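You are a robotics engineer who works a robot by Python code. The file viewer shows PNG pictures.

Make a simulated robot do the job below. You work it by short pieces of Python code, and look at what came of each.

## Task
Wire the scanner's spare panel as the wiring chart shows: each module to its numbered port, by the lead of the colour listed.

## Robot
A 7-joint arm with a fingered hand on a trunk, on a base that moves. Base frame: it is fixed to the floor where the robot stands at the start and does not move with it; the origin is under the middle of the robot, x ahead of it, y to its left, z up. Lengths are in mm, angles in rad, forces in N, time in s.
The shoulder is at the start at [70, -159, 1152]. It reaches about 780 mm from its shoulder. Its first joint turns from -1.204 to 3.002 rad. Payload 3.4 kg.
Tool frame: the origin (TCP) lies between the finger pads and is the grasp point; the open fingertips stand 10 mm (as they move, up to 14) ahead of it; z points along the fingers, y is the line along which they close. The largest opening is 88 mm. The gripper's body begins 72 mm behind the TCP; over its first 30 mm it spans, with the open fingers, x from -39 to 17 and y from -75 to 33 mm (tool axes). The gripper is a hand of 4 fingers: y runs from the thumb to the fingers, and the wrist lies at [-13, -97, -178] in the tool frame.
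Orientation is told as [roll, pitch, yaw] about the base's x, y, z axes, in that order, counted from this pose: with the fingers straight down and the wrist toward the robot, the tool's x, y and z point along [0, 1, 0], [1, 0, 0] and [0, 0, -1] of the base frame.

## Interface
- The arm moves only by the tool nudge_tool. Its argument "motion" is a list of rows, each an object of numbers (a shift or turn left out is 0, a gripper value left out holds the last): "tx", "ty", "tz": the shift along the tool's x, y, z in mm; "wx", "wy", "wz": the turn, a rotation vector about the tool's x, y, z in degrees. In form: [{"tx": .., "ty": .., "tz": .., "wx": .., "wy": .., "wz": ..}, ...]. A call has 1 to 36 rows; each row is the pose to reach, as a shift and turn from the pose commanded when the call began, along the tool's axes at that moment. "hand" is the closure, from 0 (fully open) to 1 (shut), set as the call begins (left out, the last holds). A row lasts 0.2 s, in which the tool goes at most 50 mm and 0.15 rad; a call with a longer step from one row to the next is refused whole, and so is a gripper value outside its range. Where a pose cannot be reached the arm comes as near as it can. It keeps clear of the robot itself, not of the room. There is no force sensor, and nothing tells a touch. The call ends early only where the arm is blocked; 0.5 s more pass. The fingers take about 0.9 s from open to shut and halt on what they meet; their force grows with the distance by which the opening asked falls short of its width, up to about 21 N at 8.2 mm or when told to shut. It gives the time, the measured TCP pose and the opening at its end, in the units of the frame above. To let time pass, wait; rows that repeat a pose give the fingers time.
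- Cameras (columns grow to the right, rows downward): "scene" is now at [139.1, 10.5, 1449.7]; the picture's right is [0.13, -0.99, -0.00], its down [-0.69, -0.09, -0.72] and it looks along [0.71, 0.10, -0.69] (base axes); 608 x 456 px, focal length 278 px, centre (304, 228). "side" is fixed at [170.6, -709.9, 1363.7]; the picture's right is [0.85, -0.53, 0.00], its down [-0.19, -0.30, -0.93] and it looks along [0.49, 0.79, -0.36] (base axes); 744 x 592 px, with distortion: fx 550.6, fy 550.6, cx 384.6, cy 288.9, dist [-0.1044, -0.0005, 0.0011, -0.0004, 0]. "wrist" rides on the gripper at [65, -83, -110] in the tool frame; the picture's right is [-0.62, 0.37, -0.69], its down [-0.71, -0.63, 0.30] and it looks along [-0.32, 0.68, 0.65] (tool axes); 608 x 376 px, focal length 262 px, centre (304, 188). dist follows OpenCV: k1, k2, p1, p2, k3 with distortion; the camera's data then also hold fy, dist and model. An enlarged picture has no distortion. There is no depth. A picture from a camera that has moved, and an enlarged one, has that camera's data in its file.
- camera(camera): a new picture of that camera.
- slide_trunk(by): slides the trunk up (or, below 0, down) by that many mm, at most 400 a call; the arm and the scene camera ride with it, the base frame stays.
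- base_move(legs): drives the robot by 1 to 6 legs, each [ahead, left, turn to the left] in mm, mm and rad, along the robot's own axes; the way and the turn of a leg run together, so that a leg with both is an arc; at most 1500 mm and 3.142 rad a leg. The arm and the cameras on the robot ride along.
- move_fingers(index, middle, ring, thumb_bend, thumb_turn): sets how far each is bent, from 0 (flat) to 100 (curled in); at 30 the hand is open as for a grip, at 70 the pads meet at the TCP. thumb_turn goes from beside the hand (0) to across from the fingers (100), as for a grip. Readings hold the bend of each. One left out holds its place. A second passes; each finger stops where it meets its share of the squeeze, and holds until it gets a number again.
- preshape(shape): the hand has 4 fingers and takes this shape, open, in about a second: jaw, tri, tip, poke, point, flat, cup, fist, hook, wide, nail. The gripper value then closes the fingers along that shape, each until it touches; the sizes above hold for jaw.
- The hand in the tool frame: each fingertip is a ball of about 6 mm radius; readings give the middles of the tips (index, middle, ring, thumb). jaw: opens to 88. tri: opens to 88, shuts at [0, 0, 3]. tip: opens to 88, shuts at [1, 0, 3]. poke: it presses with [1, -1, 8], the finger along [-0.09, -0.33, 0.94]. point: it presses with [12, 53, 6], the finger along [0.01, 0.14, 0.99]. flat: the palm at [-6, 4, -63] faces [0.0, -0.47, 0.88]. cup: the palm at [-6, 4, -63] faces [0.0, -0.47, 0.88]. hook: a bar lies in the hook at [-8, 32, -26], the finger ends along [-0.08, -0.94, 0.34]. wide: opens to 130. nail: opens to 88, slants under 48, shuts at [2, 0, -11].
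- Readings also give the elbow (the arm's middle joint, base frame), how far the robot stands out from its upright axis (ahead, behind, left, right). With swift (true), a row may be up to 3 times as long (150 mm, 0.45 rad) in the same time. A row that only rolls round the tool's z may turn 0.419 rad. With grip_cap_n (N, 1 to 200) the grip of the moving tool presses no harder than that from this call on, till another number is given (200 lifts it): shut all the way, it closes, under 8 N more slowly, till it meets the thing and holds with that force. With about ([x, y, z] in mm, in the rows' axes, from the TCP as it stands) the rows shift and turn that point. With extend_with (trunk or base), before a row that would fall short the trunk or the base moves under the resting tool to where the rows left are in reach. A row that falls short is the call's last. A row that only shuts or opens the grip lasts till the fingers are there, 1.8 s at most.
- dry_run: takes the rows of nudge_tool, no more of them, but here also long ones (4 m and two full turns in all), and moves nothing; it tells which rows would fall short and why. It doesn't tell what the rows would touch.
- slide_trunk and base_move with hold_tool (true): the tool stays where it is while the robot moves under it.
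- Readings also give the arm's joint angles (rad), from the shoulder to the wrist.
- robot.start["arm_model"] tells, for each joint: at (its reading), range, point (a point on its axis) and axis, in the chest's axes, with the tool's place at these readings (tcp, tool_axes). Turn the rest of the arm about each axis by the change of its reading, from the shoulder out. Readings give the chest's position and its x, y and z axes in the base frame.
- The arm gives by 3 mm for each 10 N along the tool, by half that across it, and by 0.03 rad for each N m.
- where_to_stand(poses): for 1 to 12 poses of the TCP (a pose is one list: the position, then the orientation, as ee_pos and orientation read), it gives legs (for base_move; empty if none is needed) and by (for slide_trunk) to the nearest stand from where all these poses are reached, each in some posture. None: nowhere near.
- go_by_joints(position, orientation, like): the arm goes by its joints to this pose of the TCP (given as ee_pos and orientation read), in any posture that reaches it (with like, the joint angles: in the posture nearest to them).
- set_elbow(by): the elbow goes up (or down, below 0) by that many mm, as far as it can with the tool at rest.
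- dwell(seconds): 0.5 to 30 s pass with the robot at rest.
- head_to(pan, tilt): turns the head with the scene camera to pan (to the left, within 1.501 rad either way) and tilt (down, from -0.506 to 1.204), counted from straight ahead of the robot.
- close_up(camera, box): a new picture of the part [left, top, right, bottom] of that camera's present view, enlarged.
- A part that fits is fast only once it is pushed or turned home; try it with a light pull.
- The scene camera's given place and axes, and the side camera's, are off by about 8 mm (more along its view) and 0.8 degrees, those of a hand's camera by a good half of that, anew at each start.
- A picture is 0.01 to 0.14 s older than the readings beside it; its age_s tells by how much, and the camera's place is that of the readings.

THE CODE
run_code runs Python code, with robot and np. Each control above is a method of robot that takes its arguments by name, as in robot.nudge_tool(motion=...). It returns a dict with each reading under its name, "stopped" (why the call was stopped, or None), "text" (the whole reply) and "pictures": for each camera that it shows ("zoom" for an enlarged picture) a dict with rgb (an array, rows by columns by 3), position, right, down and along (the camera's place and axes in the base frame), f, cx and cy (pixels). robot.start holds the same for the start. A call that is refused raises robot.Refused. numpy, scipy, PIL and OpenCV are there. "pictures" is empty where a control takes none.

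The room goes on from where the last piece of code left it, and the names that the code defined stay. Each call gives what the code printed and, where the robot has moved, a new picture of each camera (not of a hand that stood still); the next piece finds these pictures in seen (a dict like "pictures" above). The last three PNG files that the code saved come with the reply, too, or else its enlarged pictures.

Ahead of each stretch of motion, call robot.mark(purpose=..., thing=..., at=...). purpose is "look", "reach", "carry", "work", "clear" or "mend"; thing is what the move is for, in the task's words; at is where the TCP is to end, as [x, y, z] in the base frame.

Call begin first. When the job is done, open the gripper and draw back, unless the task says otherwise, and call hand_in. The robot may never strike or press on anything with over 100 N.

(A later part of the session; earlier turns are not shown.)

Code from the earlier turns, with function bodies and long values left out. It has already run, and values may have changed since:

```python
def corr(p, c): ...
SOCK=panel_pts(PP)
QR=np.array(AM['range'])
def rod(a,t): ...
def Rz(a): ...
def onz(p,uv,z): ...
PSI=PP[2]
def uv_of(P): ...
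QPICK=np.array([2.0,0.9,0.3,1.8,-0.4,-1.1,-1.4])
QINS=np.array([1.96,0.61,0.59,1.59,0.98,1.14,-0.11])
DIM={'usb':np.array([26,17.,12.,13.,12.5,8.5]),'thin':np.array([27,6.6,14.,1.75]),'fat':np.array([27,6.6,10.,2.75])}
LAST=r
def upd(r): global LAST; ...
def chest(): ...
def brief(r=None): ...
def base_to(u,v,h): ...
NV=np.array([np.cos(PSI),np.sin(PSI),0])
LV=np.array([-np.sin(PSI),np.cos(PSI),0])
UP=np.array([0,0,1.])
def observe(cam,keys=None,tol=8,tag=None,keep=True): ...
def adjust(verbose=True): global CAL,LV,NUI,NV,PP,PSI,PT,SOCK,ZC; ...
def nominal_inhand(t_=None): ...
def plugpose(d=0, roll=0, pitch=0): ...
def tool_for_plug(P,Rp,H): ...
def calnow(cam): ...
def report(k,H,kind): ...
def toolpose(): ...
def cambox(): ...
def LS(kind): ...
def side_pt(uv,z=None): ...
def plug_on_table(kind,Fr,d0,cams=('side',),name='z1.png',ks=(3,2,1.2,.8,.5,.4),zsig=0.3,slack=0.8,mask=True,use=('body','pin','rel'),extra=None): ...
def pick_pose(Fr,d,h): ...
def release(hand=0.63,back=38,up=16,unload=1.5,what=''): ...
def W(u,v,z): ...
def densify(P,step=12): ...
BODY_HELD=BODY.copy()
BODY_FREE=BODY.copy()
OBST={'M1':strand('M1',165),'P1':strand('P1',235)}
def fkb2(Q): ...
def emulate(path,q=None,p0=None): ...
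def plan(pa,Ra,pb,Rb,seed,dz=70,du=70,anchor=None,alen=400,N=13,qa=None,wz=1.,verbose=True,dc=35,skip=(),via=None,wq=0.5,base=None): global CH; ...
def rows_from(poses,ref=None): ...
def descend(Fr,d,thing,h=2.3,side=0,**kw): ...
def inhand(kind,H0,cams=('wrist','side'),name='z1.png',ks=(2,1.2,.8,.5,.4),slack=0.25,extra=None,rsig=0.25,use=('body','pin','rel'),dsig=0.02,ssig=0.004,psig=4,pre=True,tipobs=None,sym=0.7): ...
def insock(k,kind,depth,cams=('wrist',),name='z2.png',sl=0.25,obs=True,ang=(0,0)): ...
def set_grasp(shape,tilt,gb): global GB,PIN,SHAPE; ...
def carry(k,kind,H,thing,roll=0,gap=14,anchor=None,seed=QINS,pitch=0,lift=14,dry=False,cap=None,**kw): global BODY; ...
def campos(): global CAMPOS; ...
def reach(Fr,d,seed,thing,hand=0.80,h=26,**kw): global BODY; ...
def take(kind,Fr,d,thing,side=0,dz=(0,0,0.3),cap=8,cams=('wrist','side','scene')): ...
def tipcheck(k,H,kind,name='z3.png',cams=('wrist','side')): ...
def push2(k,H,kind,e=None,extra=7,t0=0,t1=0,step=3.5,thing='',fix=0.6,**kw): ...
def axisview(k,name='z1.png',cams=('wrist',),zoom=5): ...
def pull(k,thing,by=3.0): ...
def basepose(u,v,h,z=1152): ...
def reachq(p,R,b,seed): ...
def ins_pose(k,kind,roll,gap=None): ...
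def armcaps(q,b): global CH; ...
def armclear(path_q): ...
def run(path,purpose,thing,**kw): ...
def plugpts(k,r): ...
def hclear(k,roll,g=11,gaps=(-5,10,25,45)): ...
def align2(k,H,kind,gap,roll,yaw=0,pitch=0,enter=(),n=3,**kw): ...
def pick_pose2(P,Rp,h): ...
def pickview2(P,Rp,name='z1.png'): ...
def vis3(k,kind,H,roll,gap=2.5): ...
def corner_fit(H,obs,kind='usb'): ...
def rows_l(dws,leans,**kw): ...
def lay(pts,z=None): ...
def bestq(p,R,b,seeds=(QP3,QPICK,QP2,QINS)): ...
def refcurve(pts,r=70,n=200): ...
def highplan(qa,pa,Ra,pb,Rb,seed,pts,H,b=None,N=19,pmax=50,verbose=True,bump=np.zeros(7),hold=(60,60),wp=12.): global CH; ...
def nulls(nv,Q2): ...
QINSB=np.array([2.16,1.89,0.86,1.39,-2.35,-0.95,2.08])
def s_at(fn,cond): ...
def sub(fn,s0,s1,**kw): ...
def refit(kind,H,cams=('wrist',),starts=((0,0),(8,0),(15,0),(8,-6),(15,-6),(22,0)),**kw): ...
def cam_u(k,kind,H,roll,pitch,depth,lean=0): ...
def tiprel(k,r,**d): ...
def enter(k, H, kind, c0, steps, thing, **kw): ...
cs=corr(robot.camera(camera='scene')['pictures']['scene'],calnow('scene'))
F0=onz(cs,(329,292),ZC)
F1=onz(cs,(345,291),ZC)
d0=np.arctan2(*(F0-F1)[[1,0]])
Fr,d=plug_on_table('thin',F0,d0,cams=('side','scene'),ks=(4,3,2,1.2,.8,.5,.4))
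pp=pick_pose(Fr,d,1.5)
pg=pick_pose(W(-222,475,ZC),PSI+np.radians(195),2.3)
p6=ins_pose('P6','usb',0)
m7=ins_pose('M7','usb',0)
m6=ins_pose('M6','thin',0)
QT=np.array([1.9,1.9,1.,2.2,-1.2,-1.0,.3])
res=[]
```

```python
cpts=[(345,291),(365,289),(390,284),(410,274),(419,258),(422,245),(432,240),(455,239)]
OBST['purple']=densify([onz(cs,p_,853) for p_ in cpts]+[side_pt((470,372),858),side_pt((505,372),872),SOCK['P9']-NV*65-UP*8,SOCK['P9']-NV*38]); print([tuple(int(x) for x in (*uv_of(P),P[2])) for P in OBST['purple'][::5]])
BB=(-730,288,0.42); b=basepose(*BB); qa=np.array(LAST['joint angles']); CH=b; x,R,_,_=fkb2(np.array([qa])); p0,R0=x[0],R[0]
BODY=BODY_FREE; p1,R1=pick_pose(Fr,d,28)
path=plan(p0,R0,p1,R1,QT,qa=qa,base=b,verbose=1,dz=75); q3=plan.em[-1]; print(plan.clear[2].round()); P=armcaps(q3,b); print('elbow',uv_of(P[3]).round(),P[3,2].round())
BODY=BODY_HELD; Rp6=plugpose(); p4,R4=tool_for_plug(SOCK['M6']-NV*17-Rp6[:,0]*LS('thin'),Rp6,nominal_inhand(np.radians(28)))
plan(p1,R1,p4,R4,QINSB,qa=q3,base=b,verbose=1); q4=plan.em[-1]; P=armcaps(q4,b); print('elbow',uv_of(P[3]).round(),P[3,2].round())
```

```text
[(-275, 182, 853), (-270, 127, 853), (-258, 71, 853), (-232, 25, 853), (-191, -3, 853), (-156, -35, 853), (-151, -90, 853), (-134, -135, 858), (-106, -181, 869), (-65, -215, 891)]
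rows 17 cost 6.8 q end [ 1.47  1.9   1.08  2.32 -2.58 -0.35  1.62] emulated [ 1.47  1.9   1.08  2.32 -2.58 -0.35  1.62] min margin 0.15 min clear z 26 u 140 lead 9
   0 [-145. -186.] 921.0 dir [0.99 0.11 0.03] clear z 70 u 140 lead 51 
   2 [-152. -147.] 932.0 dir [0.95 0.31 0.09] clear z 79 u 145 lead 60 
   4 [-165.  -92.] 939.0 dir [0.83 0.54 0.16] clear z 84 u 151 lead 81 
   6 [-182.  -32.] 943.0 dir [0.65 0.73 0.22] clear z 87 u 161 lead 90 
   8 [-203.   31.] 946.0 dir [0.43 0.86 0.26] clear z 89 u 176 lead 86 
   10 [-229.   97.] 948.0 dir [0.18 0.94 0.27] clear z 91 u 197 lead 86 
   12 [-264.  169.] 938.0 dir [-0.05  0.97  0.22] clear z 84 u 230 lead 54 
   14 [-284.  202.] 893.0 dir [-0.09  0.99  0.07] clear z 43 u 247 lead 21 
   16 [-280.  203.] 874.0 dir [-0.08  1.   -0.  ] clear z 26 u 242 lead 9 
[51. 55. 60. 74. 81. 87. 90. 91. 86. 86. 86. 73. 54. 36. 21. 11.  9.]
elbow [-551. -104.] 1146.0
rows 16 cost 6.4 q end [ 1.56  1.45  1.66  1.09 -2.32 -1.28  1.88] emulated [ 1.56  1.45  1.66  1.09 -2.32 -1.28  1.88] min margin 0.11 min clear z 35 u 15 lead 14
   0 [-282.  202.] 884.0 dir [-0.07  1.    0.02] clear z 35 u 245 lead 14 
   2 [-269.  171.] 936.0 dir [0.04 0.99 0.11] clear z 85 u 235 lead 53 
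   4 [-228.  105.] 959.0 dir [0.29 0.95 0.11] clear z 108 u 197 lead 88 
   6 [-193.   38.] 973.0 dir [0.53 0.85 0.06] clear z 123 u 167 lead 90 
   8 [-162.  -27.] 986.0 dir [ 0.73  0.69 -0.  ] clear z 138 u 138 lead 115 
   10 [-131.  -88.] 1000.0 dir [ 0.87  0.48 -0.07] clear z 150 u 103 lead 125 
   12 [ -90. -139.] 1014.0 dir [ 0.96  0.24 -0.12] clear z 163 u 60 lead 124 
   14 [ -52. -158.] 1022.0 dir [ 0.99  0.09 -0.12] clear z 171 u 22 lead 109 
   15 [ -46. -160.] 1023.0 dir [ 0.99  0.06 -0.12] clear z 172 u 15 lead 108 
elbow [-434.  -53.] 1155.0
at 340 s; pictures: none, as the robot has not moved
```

```python
def trial(b,seeds,seeds2,p0R0=None,q=None,**kw):
    global BODY,CH
    for sd in seeds:
        BODY=BODY_FREE; pth=plan(p0,R0,p1,R1,np.array(sd),qa=qa,base=b,verbose=.1,dz=75,**kw); q3=plan.em[-1]; E=plan.em; j=np.minimum(E-QR[:,0],QR[:,1]-E).min(0); print('   margins',j.round(2))
        for s2 in seeds2:
            BODY=BODY_HELD; print('     ->',end=''); plan(p1,R1,p4,R4,np.array(s2),qa=q3,base=b,verbose=.1); E=plan.em; print('        margins',np.minimum(E-QR[:,0],QR[:,1]-E).min(0).round(2))
trial(b,[[1.9,1.5,.6,2.3,-.3,.4,-.6],[2.1,1.9,.6,2.3,-1.2,-.3,.3],QT],[QINS,QINSB])
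```

```text
rows 20 cost 15.0 q end [ 0.43  1.88  1.96  2.33 -0.21  0.29 -0.56] emulated [ 0.42  1.88  1.97  2.33 -0.22  0.3  -0.55] min margin 0.11 min clear z 26 u 76 lead 9
   margins [1.09 0.46 0.6  0.11 0.65 1.15 0.83]
     ->rows 19 cost 9.2 q end [ 1.07  1.42  2.25  1.09  0.72  1.33 -1.31] emulated [ 1.05  1.42  2.28  1.09  0.72  1.33 -1.31] min margin 0.12 min clear z 36 u 15 lead 13
        margins [1.59 0.38 0.28 0.12 2.14 0.65 1.69]
     ->rows 21 cost 12.2 q end [ 1.06  1.42  2.27  1.09 -2.42 -1.33  1.83] emulated [ 1.04  1.42  2.3   1.09 -2.43 -1.33  1.83] min margin 0.11 min clear z 36 u 15 lead 13
        margins [1.62 0.55 0.26 0.11 0.44 0.68 1.17]
rows 17 cost 6.8 q end [ 1.47  1.9   1.08  2.32 -2.58 -0.35  1.62] emulated [ 1.47  1.9   1.08  2.32 -2.58 -0.35  1.62] min margin 0.15 min clear z 26 u 140 lead 9
   margins [1.47 0.39 1.21 0.15 0.28 1.16 0.8 ]
     ->rows 24 cost 18.1 q end [ 1.84  1.45  1.33  1.09  0.87  1.26 -1.24] emulated [ 1.86  1.45  1.3   1.09  0.88  1.25 -1.24] min margin 0.16 min clear z 32 u 15 lead 12
        margins [1.11 0.54 1.26 0.16 0.29 0.75 1.41]
     ->rows 16 cost 6.4 q end [ 1.56  1.45  1.66  1.09 -2.32 -1.28  1.88] emulated [ 1.56  1.45  1.66  1.09 -2.32 -1.28  1.88] min margin 0.11 min clear z 35 u 15 lead 14
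        margins [1.41 0.4  0.9  0.11 0.29 0.73 1.12]
rows 17 cost 6.8 q end [ 1.47  1.9   1.08  2.32 -2.58 -0.35  1.62] emulated [ 1.47  1.9   1.08  2.32 -2.58 -0.35  1.62] min margin 0.15 min clear z 26 u 140 lead 9
   margins [1.47 0.39 1.21 0.15 0.28 1.16 0.8 ]
     ->rows 26 cost 19.1 q end [ 2.1   1.43  1.01  1.09  0.93  1.23 -1.21] emulated [ 2.15  1.43  0.95  1.09  0.94  1.22 -1.21] min margin 0.17 min clear z 31 u 15 lead 11
        margins [0.78 0.56 1.37 0.17 0.27 0.64 1.41]
     ->rows 16 cost 6.4 q end [ 1.56  1.45  1.66  1.09 -2.32 -1.28  1.88] emulated [ 1.56  1.45  1.66  1.09 -2.32 -1.28  1.88] min margin 0.11 min clear z 35 u 15 lead 14
        margins [1.41 0.4  0.9  0.11 0.29 0.73 1.12]
at 340 s; pictures: none, as the robot has not moved
```

```python
robot.mark(purpose='reach',thing='purple lead, second plug',at=p1.tolist())
base_to(*BB); observe('scene',tol=5); adjust(False)
reach(Fr,d,QT,'purple lead, second plug',hand=0.79,h=28,dz=75)
Fr,d=plug_on_table('thin',Fr,d,cams=('wrist','side'))
```

```text
base [-730.914  287.091] 0.42052649211716653 [159.9, 339.8, 0.482] [366.0, 253.0, 246.0, 727.0]
t 341.8 pos [774.7, -104.7, 917.7] ori [0.629, 0.168, -1.495] gap 21.1 q [1.501, 1.878, 1.349, 1.503, -2.243, -0.864, 2.215] elbow [369.4, -37.0, 1149.3] chest [160.8, 338.5, 1150.6] tips [3.1, 17.7, -9.1] [2.0, -18.6, -11.2]  
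scene341.8 saw ['M2', 'P4', 'M4', 'P5', 'M5', 'P6', 'M6', 'M7']
rows 17 cost 7.3 q end [ 1.43  1.89  1.12  2.33 -2.59 -0.35  1.63] emulated [ 1.44  1.89  1.12  2.33 -2.58 -0.35  1.63] min margin 0.14 min clear z 26 u 142 lead 9
t 346.3 pos [615.2, 284.1, 872.9] ori [0.613, -0.005, 0.084] gap 19.8 q [1.585, 1.913, 0.997, 2.323, -2.51, -0.375, 1.518] elbow [355.5, -40.0, 1137.1] chest [159.9, 340.3, 1150.6] tips [1.8, 16.1, -11.1] [2.6, -15.6, -11.5]  ["joints allow a turn about the tool's z of: [4.189, -1.047]"]
   err [-1.06  1.37 -0.76] [ 0.15 -0.28  0.35]
plug [614.81 296.92 855.62] uv [-280.  217.] deg 94.4 scale -0.013 slack [ 0.23 -0.09] sd [0.16 0.07 0.28 0.  ] rms 0.70 117
at 346 s; pictures: scene, wrist, side, z1.png
```

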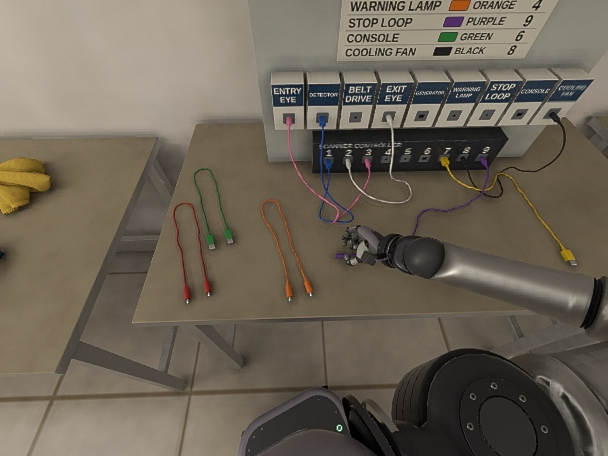

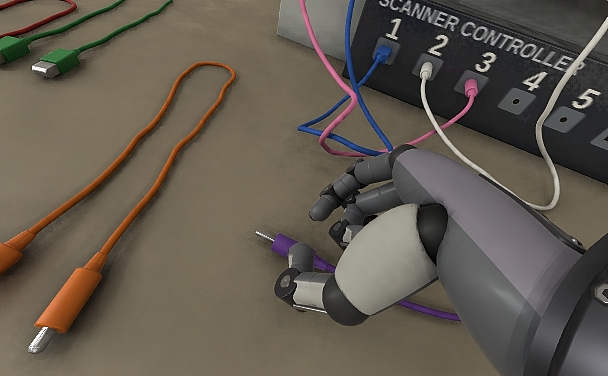

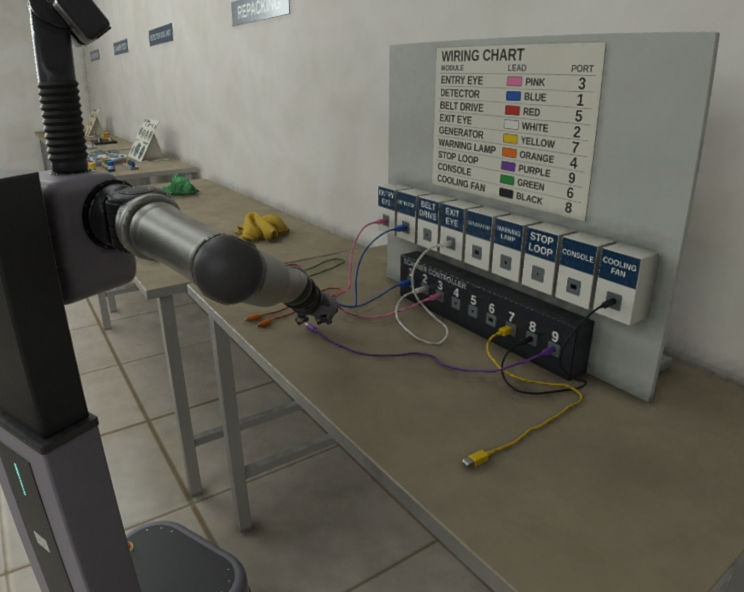

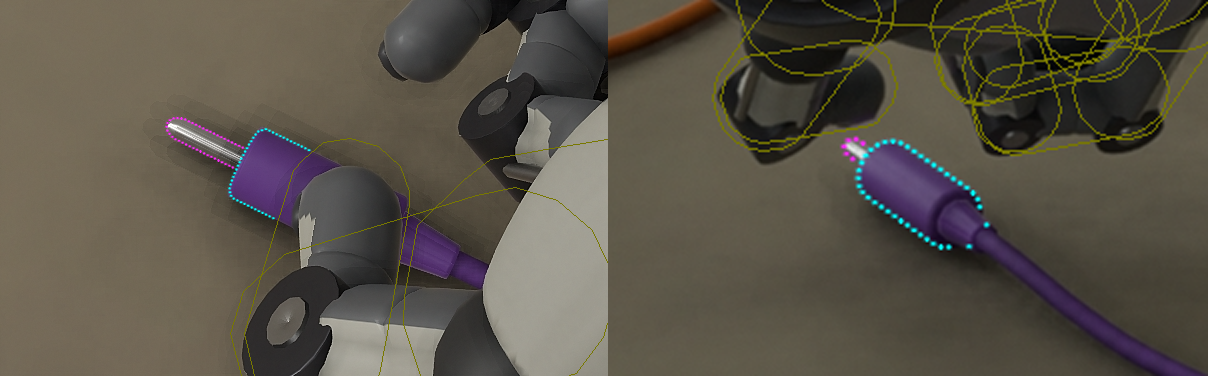

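```python
descend(Fr,d,'purple lead, second plug',h=1.5)
m=pickview2(Fr,Rz(d)); print(m)
if abs(m[1])<2.5 and m[2]<3.2:
    H=take('thin',Fr,d,'purple lead, second plug',side=0,dz=(-0.3,-0.3,0),cap=8)
```

```text
t 347.5 pos [615.3, 282.6, 847.6] ori [0.609, 0.002, 0.075] gap 19.8 q [1.724, 1.89, 0.796, 2.274, -2.637, -0.365, 1.595] elbow [365.0, -35.3, 1121.8] chest [159.8, 340.3, 1151.0] tips [1.8, 16.1, -11.1] [2.6, -15.6, -11.5]  ["joints allow a turn about the tool's z of: [4.189, -1.047]"]
   err [-0.6  -0.28  0.47] [-0.12  0.11 -0.14]
   cam err [-0.   -1.07  0.04]
index,thumb in plug [-20.1 -16.    1.6] [-19.5  15.7   2.5]
[-19.806  -0.19    2.084]
t 349.2 pos [615.7, 282.6, 847.3] ori [0.609, 0.002, 0.075] gap 6.9 q [1.726, 1.89, 0.794, 2.272, -2.637, -0.365, 1.597] elbow [365.0, -35.3, 1121.8] chest [159.9, 340.4, 1150.9] tips [3.3, 6.9, -11.0] [2.2, -12.1, -11.9]  ["joints allow a turn about the tool's z of: [4.189, -1.047]"]
   err [-0.2   0.79  0.13] [ 0.02 -0.09  0.01]
inhand [16.33 -4.39 -0.13] roll,pitch,yaw [-0.4 -2.6  4.3] index,thumb in plug [-17.6 -10.    2.1] [-17.6   9.    2.4] slack [-0.12 -0.36 -0.87 -0.02] sd [0.18 0.23 0.29] [0.6 0.7 0.5] rms 0.82 177 dims [25.9   5.88 13.74  1.7 ]
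at 349 s; pictures: scene, wrist, side, z1.png, z3.png
```

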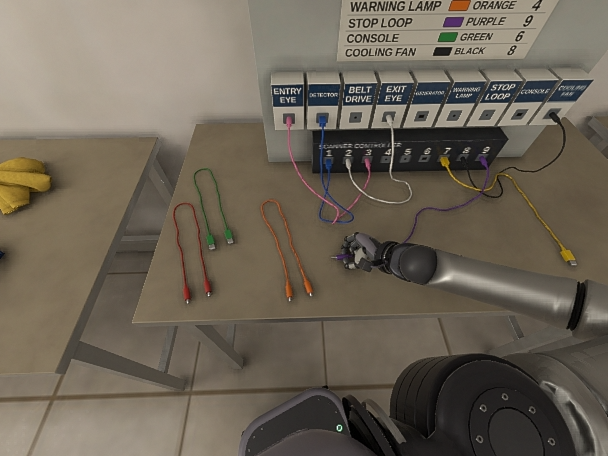

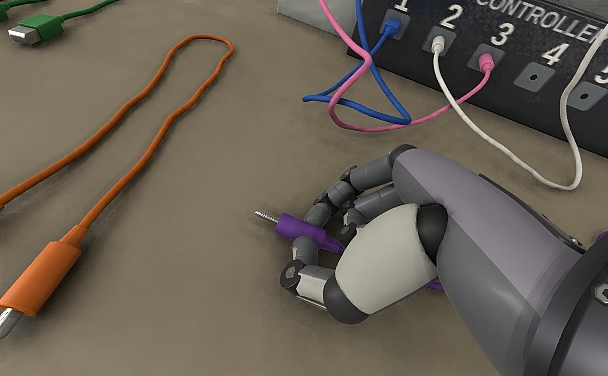

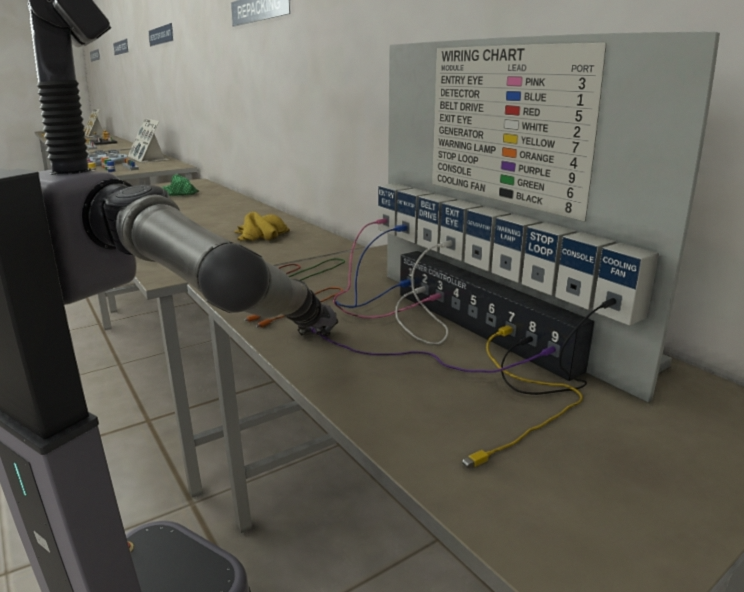

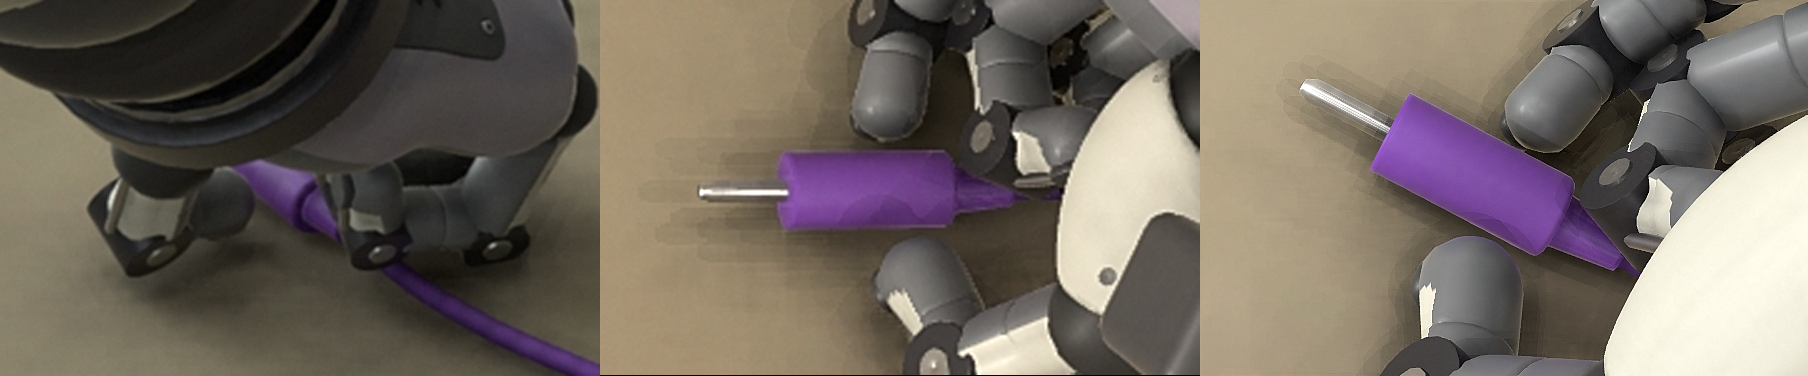

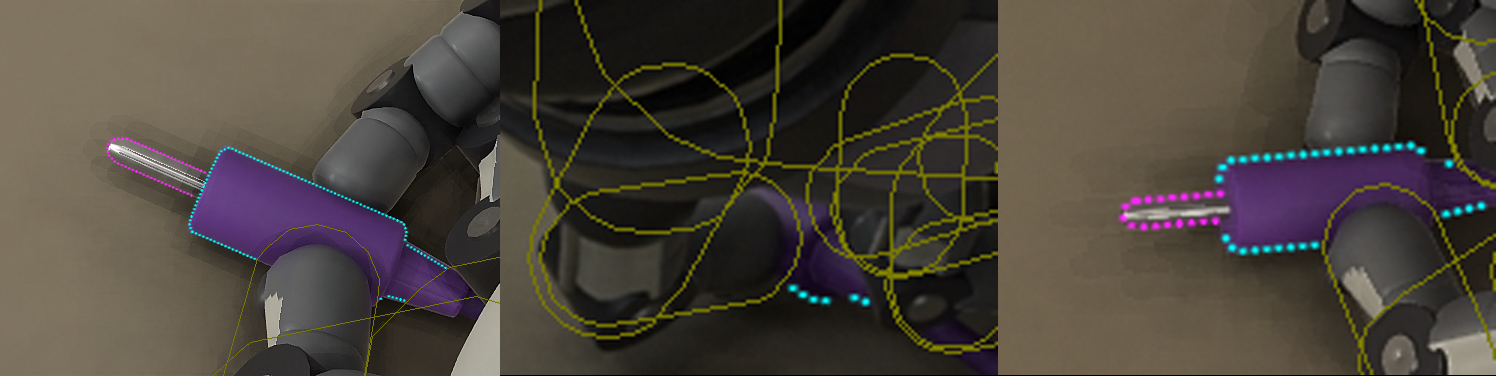

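```python
for r_ in (0,15,30): print(r_,hclear('M6',r_),vis3('M6','thin',H,r_))
PURP=OBST.pop('purple')
ok=carry('M6','thin',H,'purple lead plug to STOP LOOP',roll=5,gap=18,anchor='P9',alen=470,seed=QINSB,via=[(0.55,W(-265,-160,1010),1.0)],dry=True,cap=200)
E=plan.em; print(np.minimum(E-QR[:,0],QR[:,1]-E).min(0).round(2)); armclear(E)
```

```text
0 {} ([-6.7, -16.6], 0.67)
15 {} ([-6.7, 0.1], 0.78)
30 {} ([-5.9, -2.0], 0.39)
rows 18 cost 13.7 q end [ 1.39  1.45  1.87  1.07 -2.3  -1.27  1.96] emulated [ 1.38  1.45  1.88  1.07 -2.3  -1.27  1.96] min margin 0.05 min clear z 22 u 16 lead 12
   0 [-282.  201.] 871.0 dir [-0.06  1.    0.02] clear z 22 u 245 lead 12 cable 483
   3 [-271.  142.] 951.0 dir [0.19 0.98 0.07] clear z 101 u 238 lead 81 cable 429
   6 [-247.   23.] 975.0 dir [ 0.51  0.86 -0.07] clear z 125 u 219 lead 138 cable 325
   9 [-249. -100.] 996.0 dir [ 0.77  0.61 -0.21] clear z 142 u 222 lead 180 cable 258
   12 [-185. -179.] 1016.0 dir [ 0.93  0.29 -0.2 ] clear z 163 u 155 lead 117 cable 190
   15 [ -72. -169.] 1021.0 dir [ 0.99  0.06 -0.09] clear z 171 u 41 lead 96 cable 134
   17 [ -46. -163.] 1022.0 dir [ 1.   -0.01 -0.05] clear z 173 u 16 lead 103 cable 134
NOT MOVED 20 every row is in reach
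fingertips at the last pose, as now bent (base frame): [[869.0, -74.0, 1034.0], [841.0, -66.0, 1060.0], [827.0, -63.0, 1058.0], [868.0, -55.0, 1036.0]]
[1.33 0.27 0.69 0.05 0.35 0.73 1.04]
arm clear of leads [118. 187. 232. 272. 225. 192.] min 118 of panel min 75
at 349 s; pictures: scene, wrist, side
```

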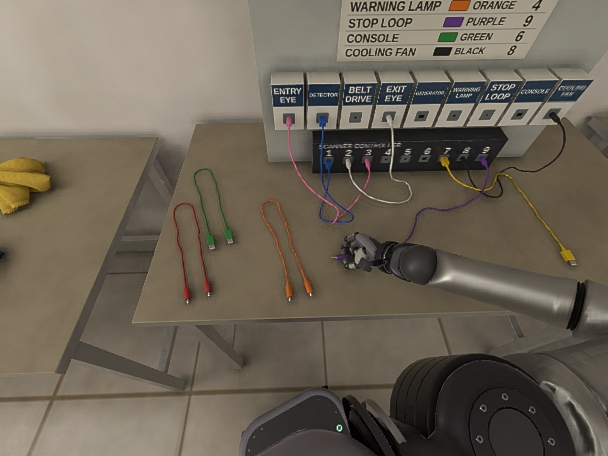

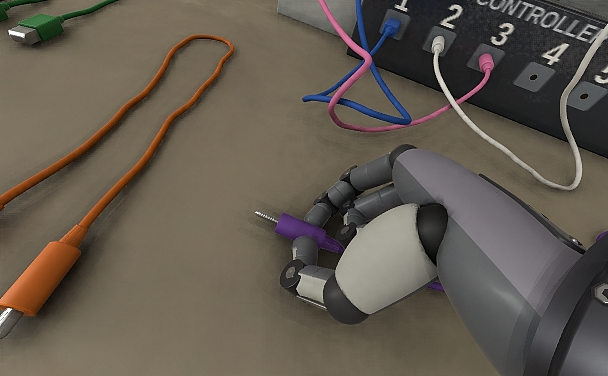

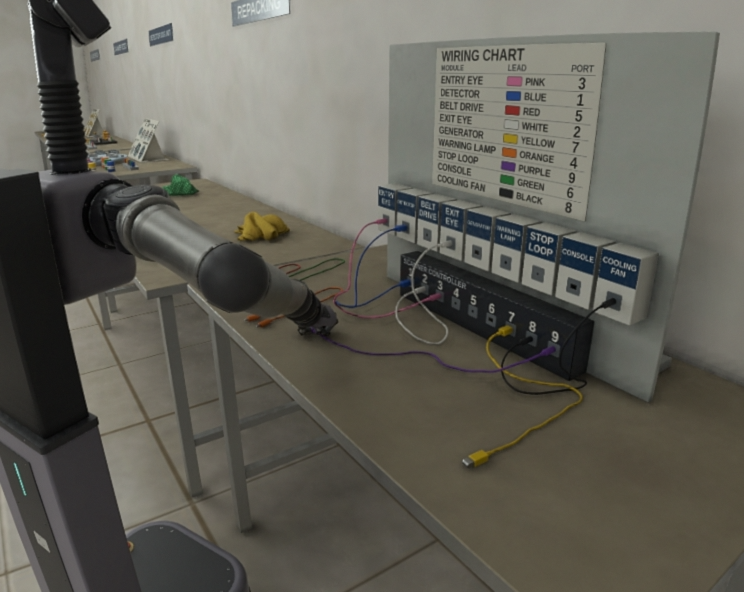

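```python
ok=carry('M6','thin',H,'purple lead plug to STOP LOOP',roll=12,gap=18,anchor='P9',alen=490,seed=QINSB,via=[(0.3,W(-225,60,945),.6),(0.65,W(-225,-180,1015),1.0)],dry=True,cap=200)
E=plan.em; mg=np.minimum(E-QR[:,0],QR[:,1]-E).min(0); print(mg.round(2),plan.clear[2].round())
if mg.min()>0.08:
    run(carry.path,'carry','purple lead plug to STOP LOOP',grip_cap_n=200)
    observe('wrist',tol=6); observe('scene',tol=5); adjust(False)
    H=refit('thin',H,starts=((3,0),(9,0),(15,0))); e=report('M6',H,'thin'); tipcheck('M6',H,'thin',cams=('wrist','scene'))
```

```text
rows 17 cost 12.8 q end [ 1.5   1.44  1.79  0.99 -2.16 -1.26  1.9 ] emulated [ 1.49  1.44  1.79  0.99 -2.16 -1.26  1.9 ] min margin 0.07 min clear z 23 u 16 lead 13
   0 [-282.  201.] 871.0 dir [-0.06  1.    0.03] clear z 23 u 245 lead 13 cable 483
   2 [-283.  174.] 936.0 dir [0.06 0.99 0.15] clear z 84 u 249 lead 58 cable 461
   4 [-247.   98.] 958.0 dir [0.29 0.95 0.13] clear z 107 u 217 lead 107 cable 381
   6 [-226.   14.] 967.0 dir [0.53 0.85 0.06] clear z 118 u 200 lead 125 cable 303
   8 [-220.  -72.] 984.0 dir [ 0.74  0.67 -0.01] clear z 135 u 195 lead 161 cable 246
   10 [-214. -151.] 1005.0 dir [ 0.89  0.45 -0.06] clear z 155 u 185 lead 147 cable 214
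   12 [-148. -185.] 1019.0 dir [ 0.97  0.22 -0.07] clear z 169 u 118 lead 94 cable 164
   14 [ -73. -171.] 1021.0 dir [ 1.    0.06 -0.07] clear z 171 u 42 lead 90 cable 134
   16 [ -46. -161.] 1022.0 dir [ 1.   -0.   -0.06] clear z 170 u 16 lead 100 cable 134
NOT MOVED 19 every row is in reach
fingertips at the last pose, as now bent (base frame): [[869.0, -74.0, 1032.0], [842.0, -69.0, 1060.0], [827.0, -66.0, 1058.0], [868.0, -55.0, 1037.0]]
[1.32 0.28 0.77 0.07 0.33 0.75 1.1 ] [ 13.  30.  58.  83. 107. 109. 125. 150. 161. 156. 147. 120.  94.  85.  90.  96. 100.]
at 349 s; pictures: scene, wrist, side
```

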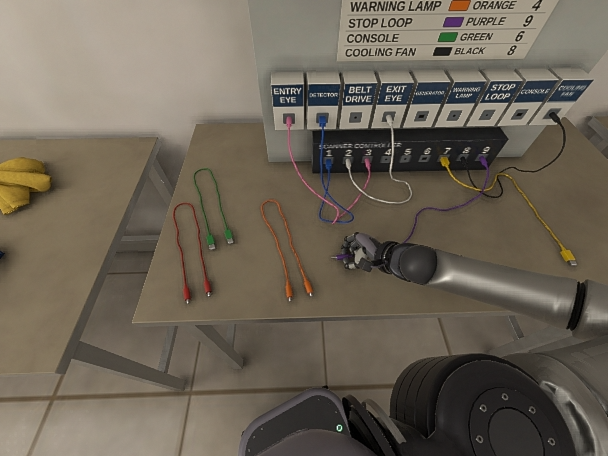

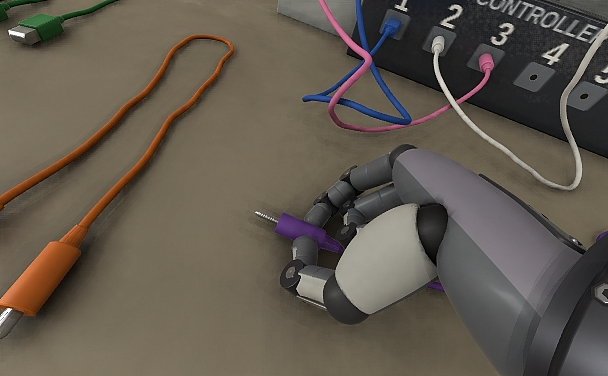

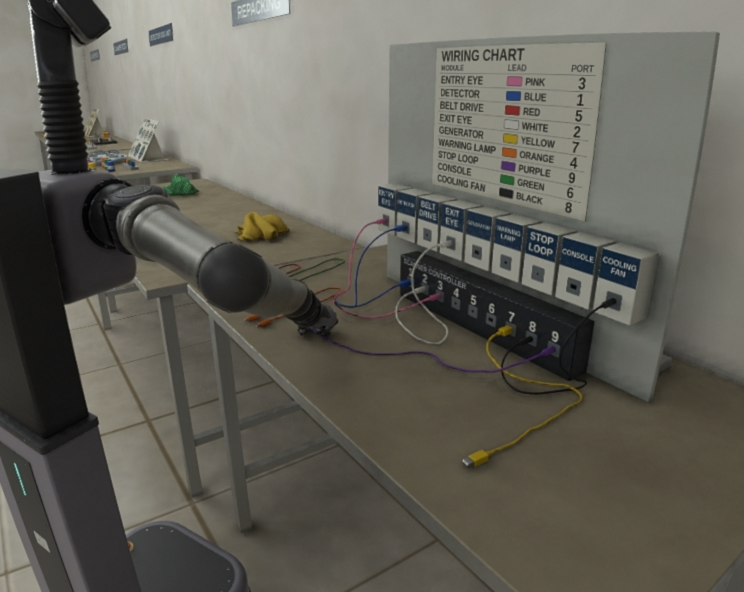

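```python
run(carry.path,'carry','purple lead plug to STOP LOOP',grip_cap_n=200)
observe('wrist',tol=6); observe('scene',tol=5); adjust(False)
H=refit('thin',H,starts=((3,0),(9,0),(15,0))); e=report('M6',H,'thin'); tipcheck('M6',H,'thin',cams=('wrist','scene'))
```

```text
t 353.9 pos [871.6, -63.7, 1022.0] ori [0.549, 0.211, -1.584] gap 3.8 q [1.597, 1.454, 1.667, 1.018, -2.15, -1.258, 1.923] elbow [476.7, 20.7, 1157.6] chest [161.7, 339.8, 1151.6] tips [3.4, 7.4, -10.0] [2.3, -11.0, -11.4]  ["joints allow a turn about the tool's z of: [0.349, -1.222]"]
   err [-1.    2.5   0.26] [-0.13  0.02  0.02]
wrist353.9 saw ['M5', 'M6', 'P7', 'M7', 'P8']
scene353.9 saw ['M2', 'P4', 'M4', 'P5', 'M5', 'P6', 'M6']
(3, 0) inhand [14.94 -2.63  3.13] roll,pitch,yaw [-0.1 -3.7  3.2] index,thumb in plug [-17.2  -9.1   5.2] [-17.9   9.4   5.9] 0.70 98
(9, 0) inhand [17.46 -2.75 -0.35] roll,pitch,yaw [ -0.1 -11.9   1.4] index,thumb in plug [-17.   -9.7   3.4] [-18.1   8.7   4.2] 0.54 94
(15, 0) inhand [17.51 -2.68 -0.22] roll,pitch,yaw [ -0.1 -10.8   0.6] index,thumb in plug [-17.   -9.9   3.1] [-18.4   8.5   4. ] 0.55 93
inhand [17.49 -2.61 -0.14] roll,pitch,yaw [ -0.1 -10.7   0.6] index,thumb in plug [-17.   -9.9   3.2] [-18.4   8.6   4. ] slack [] sd [0.24 0.42 0.58] [0.6 1.7 1.2] rms 0.54 91 dims [26.09  5.91 13.84  1.73]
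tip from socket (in,left,up) [-18.44  -3.27   2.24] face [-32.13  -1.99   0.55] yaw left -5.4 pitch up 7.0 roll 11.9
at 354 s; pictures: scene, wrist, side, z1.png, z3.png
```

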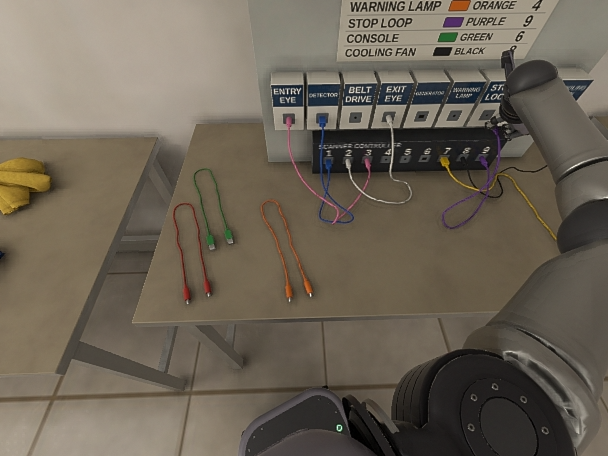

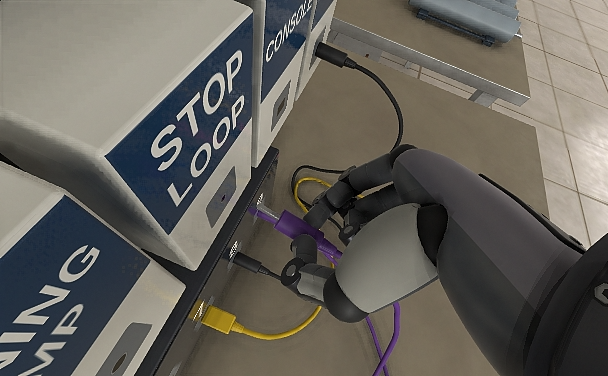

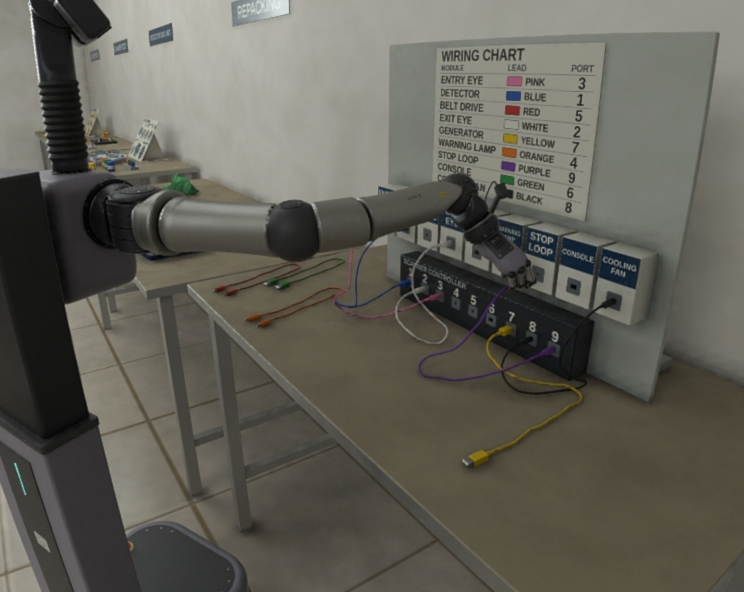

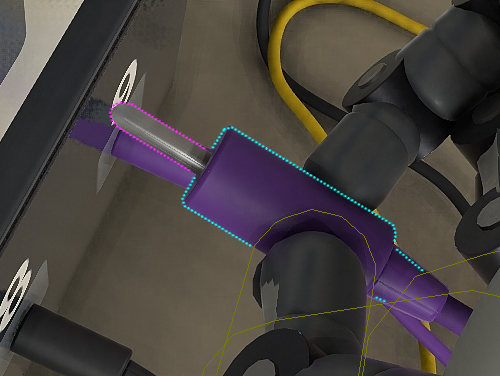

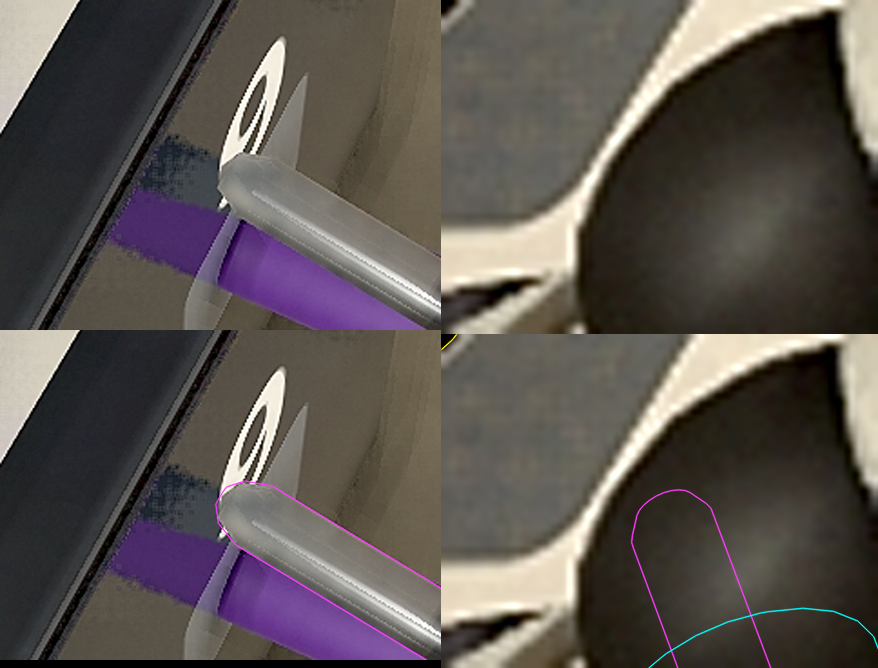

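```python
campos()
for r_ in (-20,-10,0,10,15,20,25,30,40): print(r_,[ (vis3('M6','thin',H,r_,gap=g_)) for g_ in (2.5,)])
```

```text
-20 [([-2.7, -35.6], 0.54)]
-10 [([-4.9, -18.0], 0.65)]
0 [([-5.1, -4.3], 0.81)]
10 [([-2.6, -3.3], 0.69)]
15 [([-2.1, -3.5], 0.58)]
20 [([-2.2, -3.5], 0.41)]
25 [([-2.0, -3.8], -1.0)]
30 [([-4.1, -2.7], -1.0)]
40 [([-14.9, 1.4], -1.0)]
at 354 s; pictures: none, as the robot has not moved
```

```python
robot.mark(purpose='carry',thing='purple lead plug to STOP LOOP',at=(toolpose()[0]+NV*16).tolist())
align2('M6',H,'thin',gap=2.6,roll=15,yaw=0,pitch=1)
observe('wrist',tol=5); observe('scene',tol=5); adjust(False)
H=inhand('thin',H,cams=('wrist',),pre=False,ks=(2,1.2,.7,.5,.4)); e=report('M6',H,'thin'); tipcheck('M6',H,'thin',cams=('wrist','side','scene'))
```

```text
t 355.7 pos [885.3, -64.2, 1022.7] ori [0.437, 0.264, -1.515] gap 3.8 q [1.653, 1.262, 1.691, 0.639, -2.051, -1.276, 1.592] elbow [508.7, 57.0, 1164.2] chest [161.9, 339.9, 1151.6] tips [3.4, 7.4, -10.0] [2.2, -11.5, -11.8]  ["joints allow a turn about the tool's z of: [0.0, -1.222]"]
   err [-0.81  0.2  -0.2 ] [ 0.1   0.17 -0.03]
wrist355.7 saw ['M5', 'P7', 'M7', 'P8']
scene355.7 saw ['M2', 'P4', 'M4', 'P5', 'M5', 'P6', 'M6']
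inhand [17.6  -2.73 -0.49] roll,pitch,yaw [ -0.2 -12.1   1.2] index,thumb in plug [-17.   -9.8   3.2] [-18.4   9.2   4.4] slack [] sd [0.24 0.46 0.63] [0.6 1.8 1.2] rms 0.65 92 dims [26.06  5.92 13.83  1.71]
tip from socket (in,left,up) [-2.15 -0.42  0.99] face [-15.98  -0.49   0.4 ] yaw left 0.3 pitch up 2.4 roll 15.0
at 356 s; pictures: scene, wrist, side, z1.png, z3.png
```

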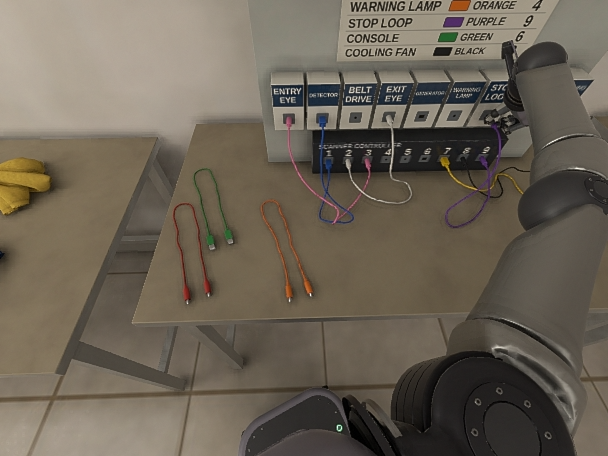

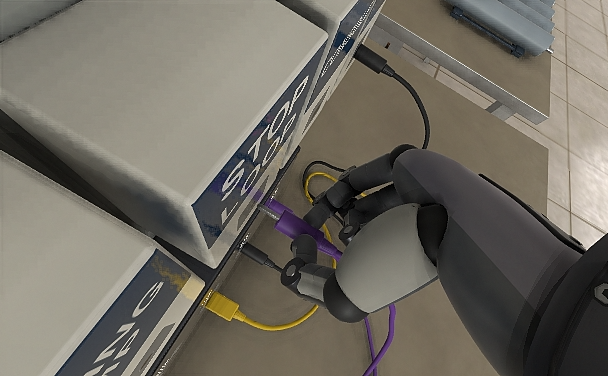

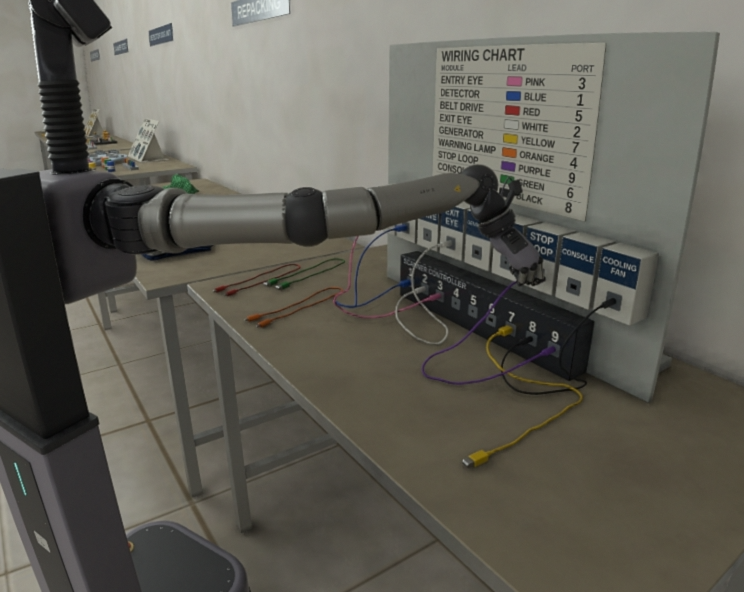

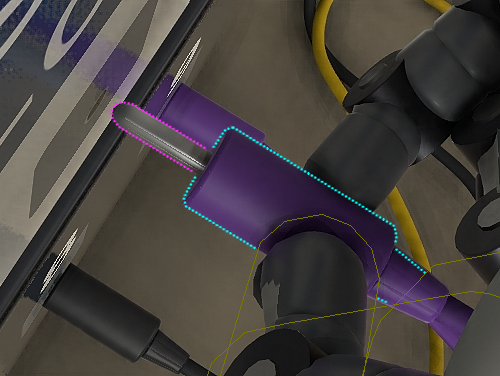

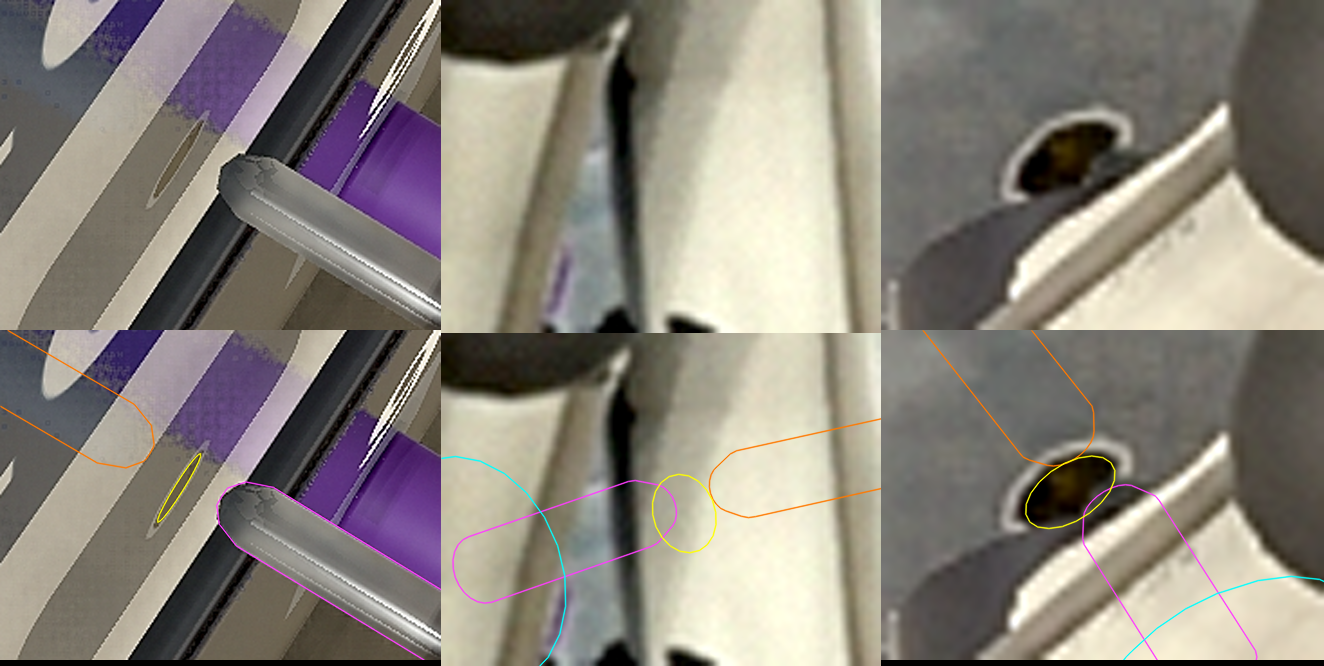

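```python
def enter_path(k,H,kind,c0,steps):
    # steps: (centre depth, plug pitch, hand lean, left bias, up bias, roll change)
    p0,R0=toolpose(); B=plugpose(); tips=np.array(LAST['fingertips']); mid=(tips[0]+tips[3])/2; r=DIM[kind][3] if kind!='usb' else 0
    ct=H[0]+H[1][:,0]*(LS(kind)-r); arm=B.T@R0@(mid-ct); D=B.T@R0@H[1][:,0]; ph0=np.arcsin(D[2]); yw0=np.arctan2(D[1],D[0]); path=[]
    off=p0+R0@ct-B@np.array(c0,float)
    for st in steps:
        c_,ph,la,bl,bu=st[:5]; ro=np.radians(st[5]) if len(st)>5 else 0; f=float(np.clip((c_+2)/5,0,1))
        T=rod(np.array([0,1.,0]),-np.radians(ph))@Rz(yw0*(1-f))@rod(np.array([1.,0,0]),ro)@(Rz(yw0)@rod(np.array([0,1.,0]),-ph0)).T
        R=rod(LV,-np.radians(la))@B@(Rz(-yw0*f)@rod(D,ro))@B.T@R0
        path.append((off+B@(np.array([c_,bl,bu])+T@arm)-R@mid,R))
    return path
def enter2(path,thing,**kw):
    p0,R0=toolpose(); B=plugpose(); robot.mark(purpose='work',thing=thing,at=path[-1][0].tolist()); upd(robot.nudge_tool(motion=rows_from(path,(p0,R0)),**kw)); brief()
    push2.lag=B.T@(path[-1][0]-toolpose()[0]); print('lag',push2.lag.round(1),'camera u',max(uv_of(x)[0] for x in cambox()).round(1))
c0=e-1.72*np.array([1,0,.04])
steps=[(-2.5,2,0,0,0,0),(-0.5,1.5,0,0,0,0),(2,1,0,0,0,-2),(4.5,0,0.5,0.3,0,-5),(7.5,0,1,0.8,0,-8),(11,0,1.5,2,0,-11),(15,0,2,3.4,0,-13),(19,0,2.5,4.6,0,-14),(22.5,0,3,5.2,0,-15)]
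pth=enter_path('M6',H,'thin',c0,steps); CH=chest(); print(emulate(pth).round(2)); p0,R0=toolpose(); print(robot.dry_run(motion=rows_from(pth,(p0,R0)))['text'][:100])
```

```text
[[ 1.65  1.26  1.69  0.63 -2.05 -1.27  1.59]
 [ 1.65  1.24  1.69  0.6  -2.05 -1.26  1.57]
 [ 1.65  1.24  1.68  0.61 -2.08 -1.26  1.6 ]
 [ 1.65  1.25  1.66  0.67 -2.13 -1.25  1.65]
 [ 1.64  1.26  1.64  0.71 -2.17 -1.24  1.7 ]
 [ 1.63  1.26  1.62  0.74 -2.22 -1.23  1.74]
 [ 1.63  1.25  1.61  0.75 -2.25 -1.22  1.77]
 [ 1.62  1.24  1.6   0.74 -2.27 -1.21  1.78]
 [ 1.62  1.22  1.6   0.73 -2.29 -1.2   1.8 ]]
every row is in reach
fingertips at the last pose, as now bent (base frame): [[912.0, -65.0, 1035.0]
at 356 s; pictures: scene, wrist, side
```

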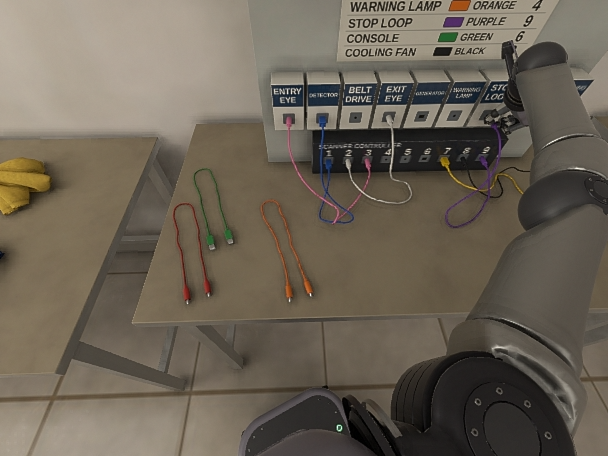

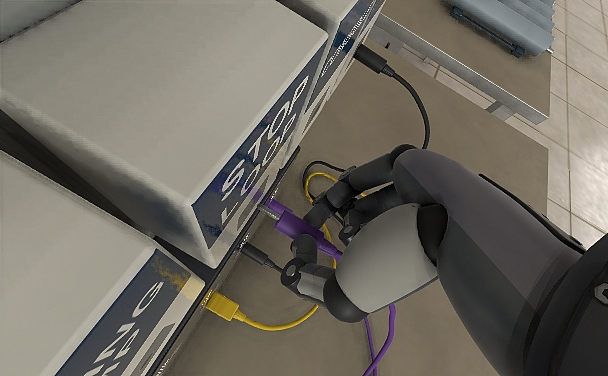

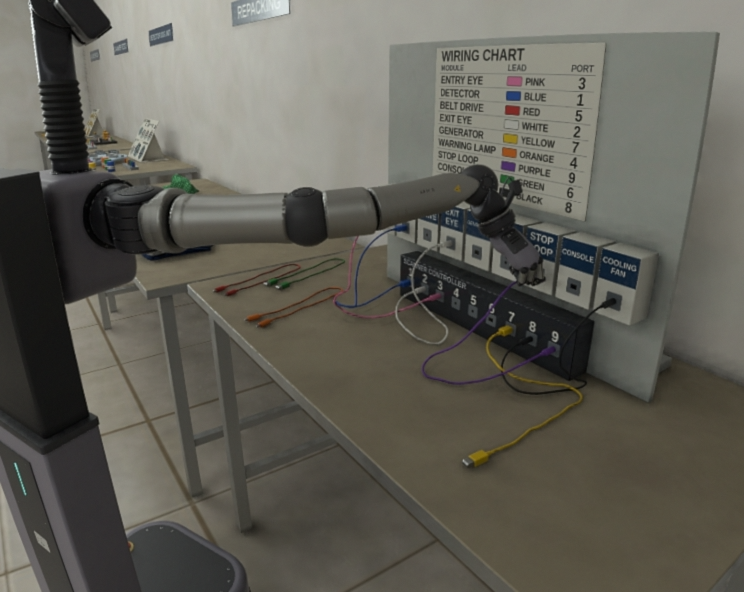

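```python
enter2(pth[:6],'purple lead plug into STOP LOOP',grip_cap_n=200)
observe('scene',tol=5); observe('wrist',tol=5); adjust(False)
Hs=insock('M6','thin',9,cams=('wrist','scene'),sl=0.6,obs=False); axisview('M6')
```

```text
t 357.4 pos [900.3, -63.7, 1025.5] ori [0.475, 0.078, -1.525] gap 3.7 q [1.597, 1.262, 1.695, 0.752, -2.251, -1.244, 1.738] elbow [514.7, 56.5, 1158.2] chest [159.4, 339.4, 1150.2] tips [3.4, 7.4, -10.0] [0.1, -11.0, -12.4]  ["joints allow a turn about the tool's z of: [0.175, -1.222]"]
lag [ 2.4  2.6 -0.8] camera u 11.0
scene357.4 saw ['M2', 'P4', 'M4', 'P5', 'M5', 'P6']
wrist357.4 saw ['M7']
insock M6 depth 8.89 gap 4.96 pitch up,yaw left [0.5 1.3] slack [ 0.56 -0.52  0.27 -0.64] rms 0.70 67 index,thumb in plug [-16.3 -10.2   3.6] [-19.6   8.2   5.6]
at 357 s; pictures: scene, wrist, side, z2.png, z1.png
```

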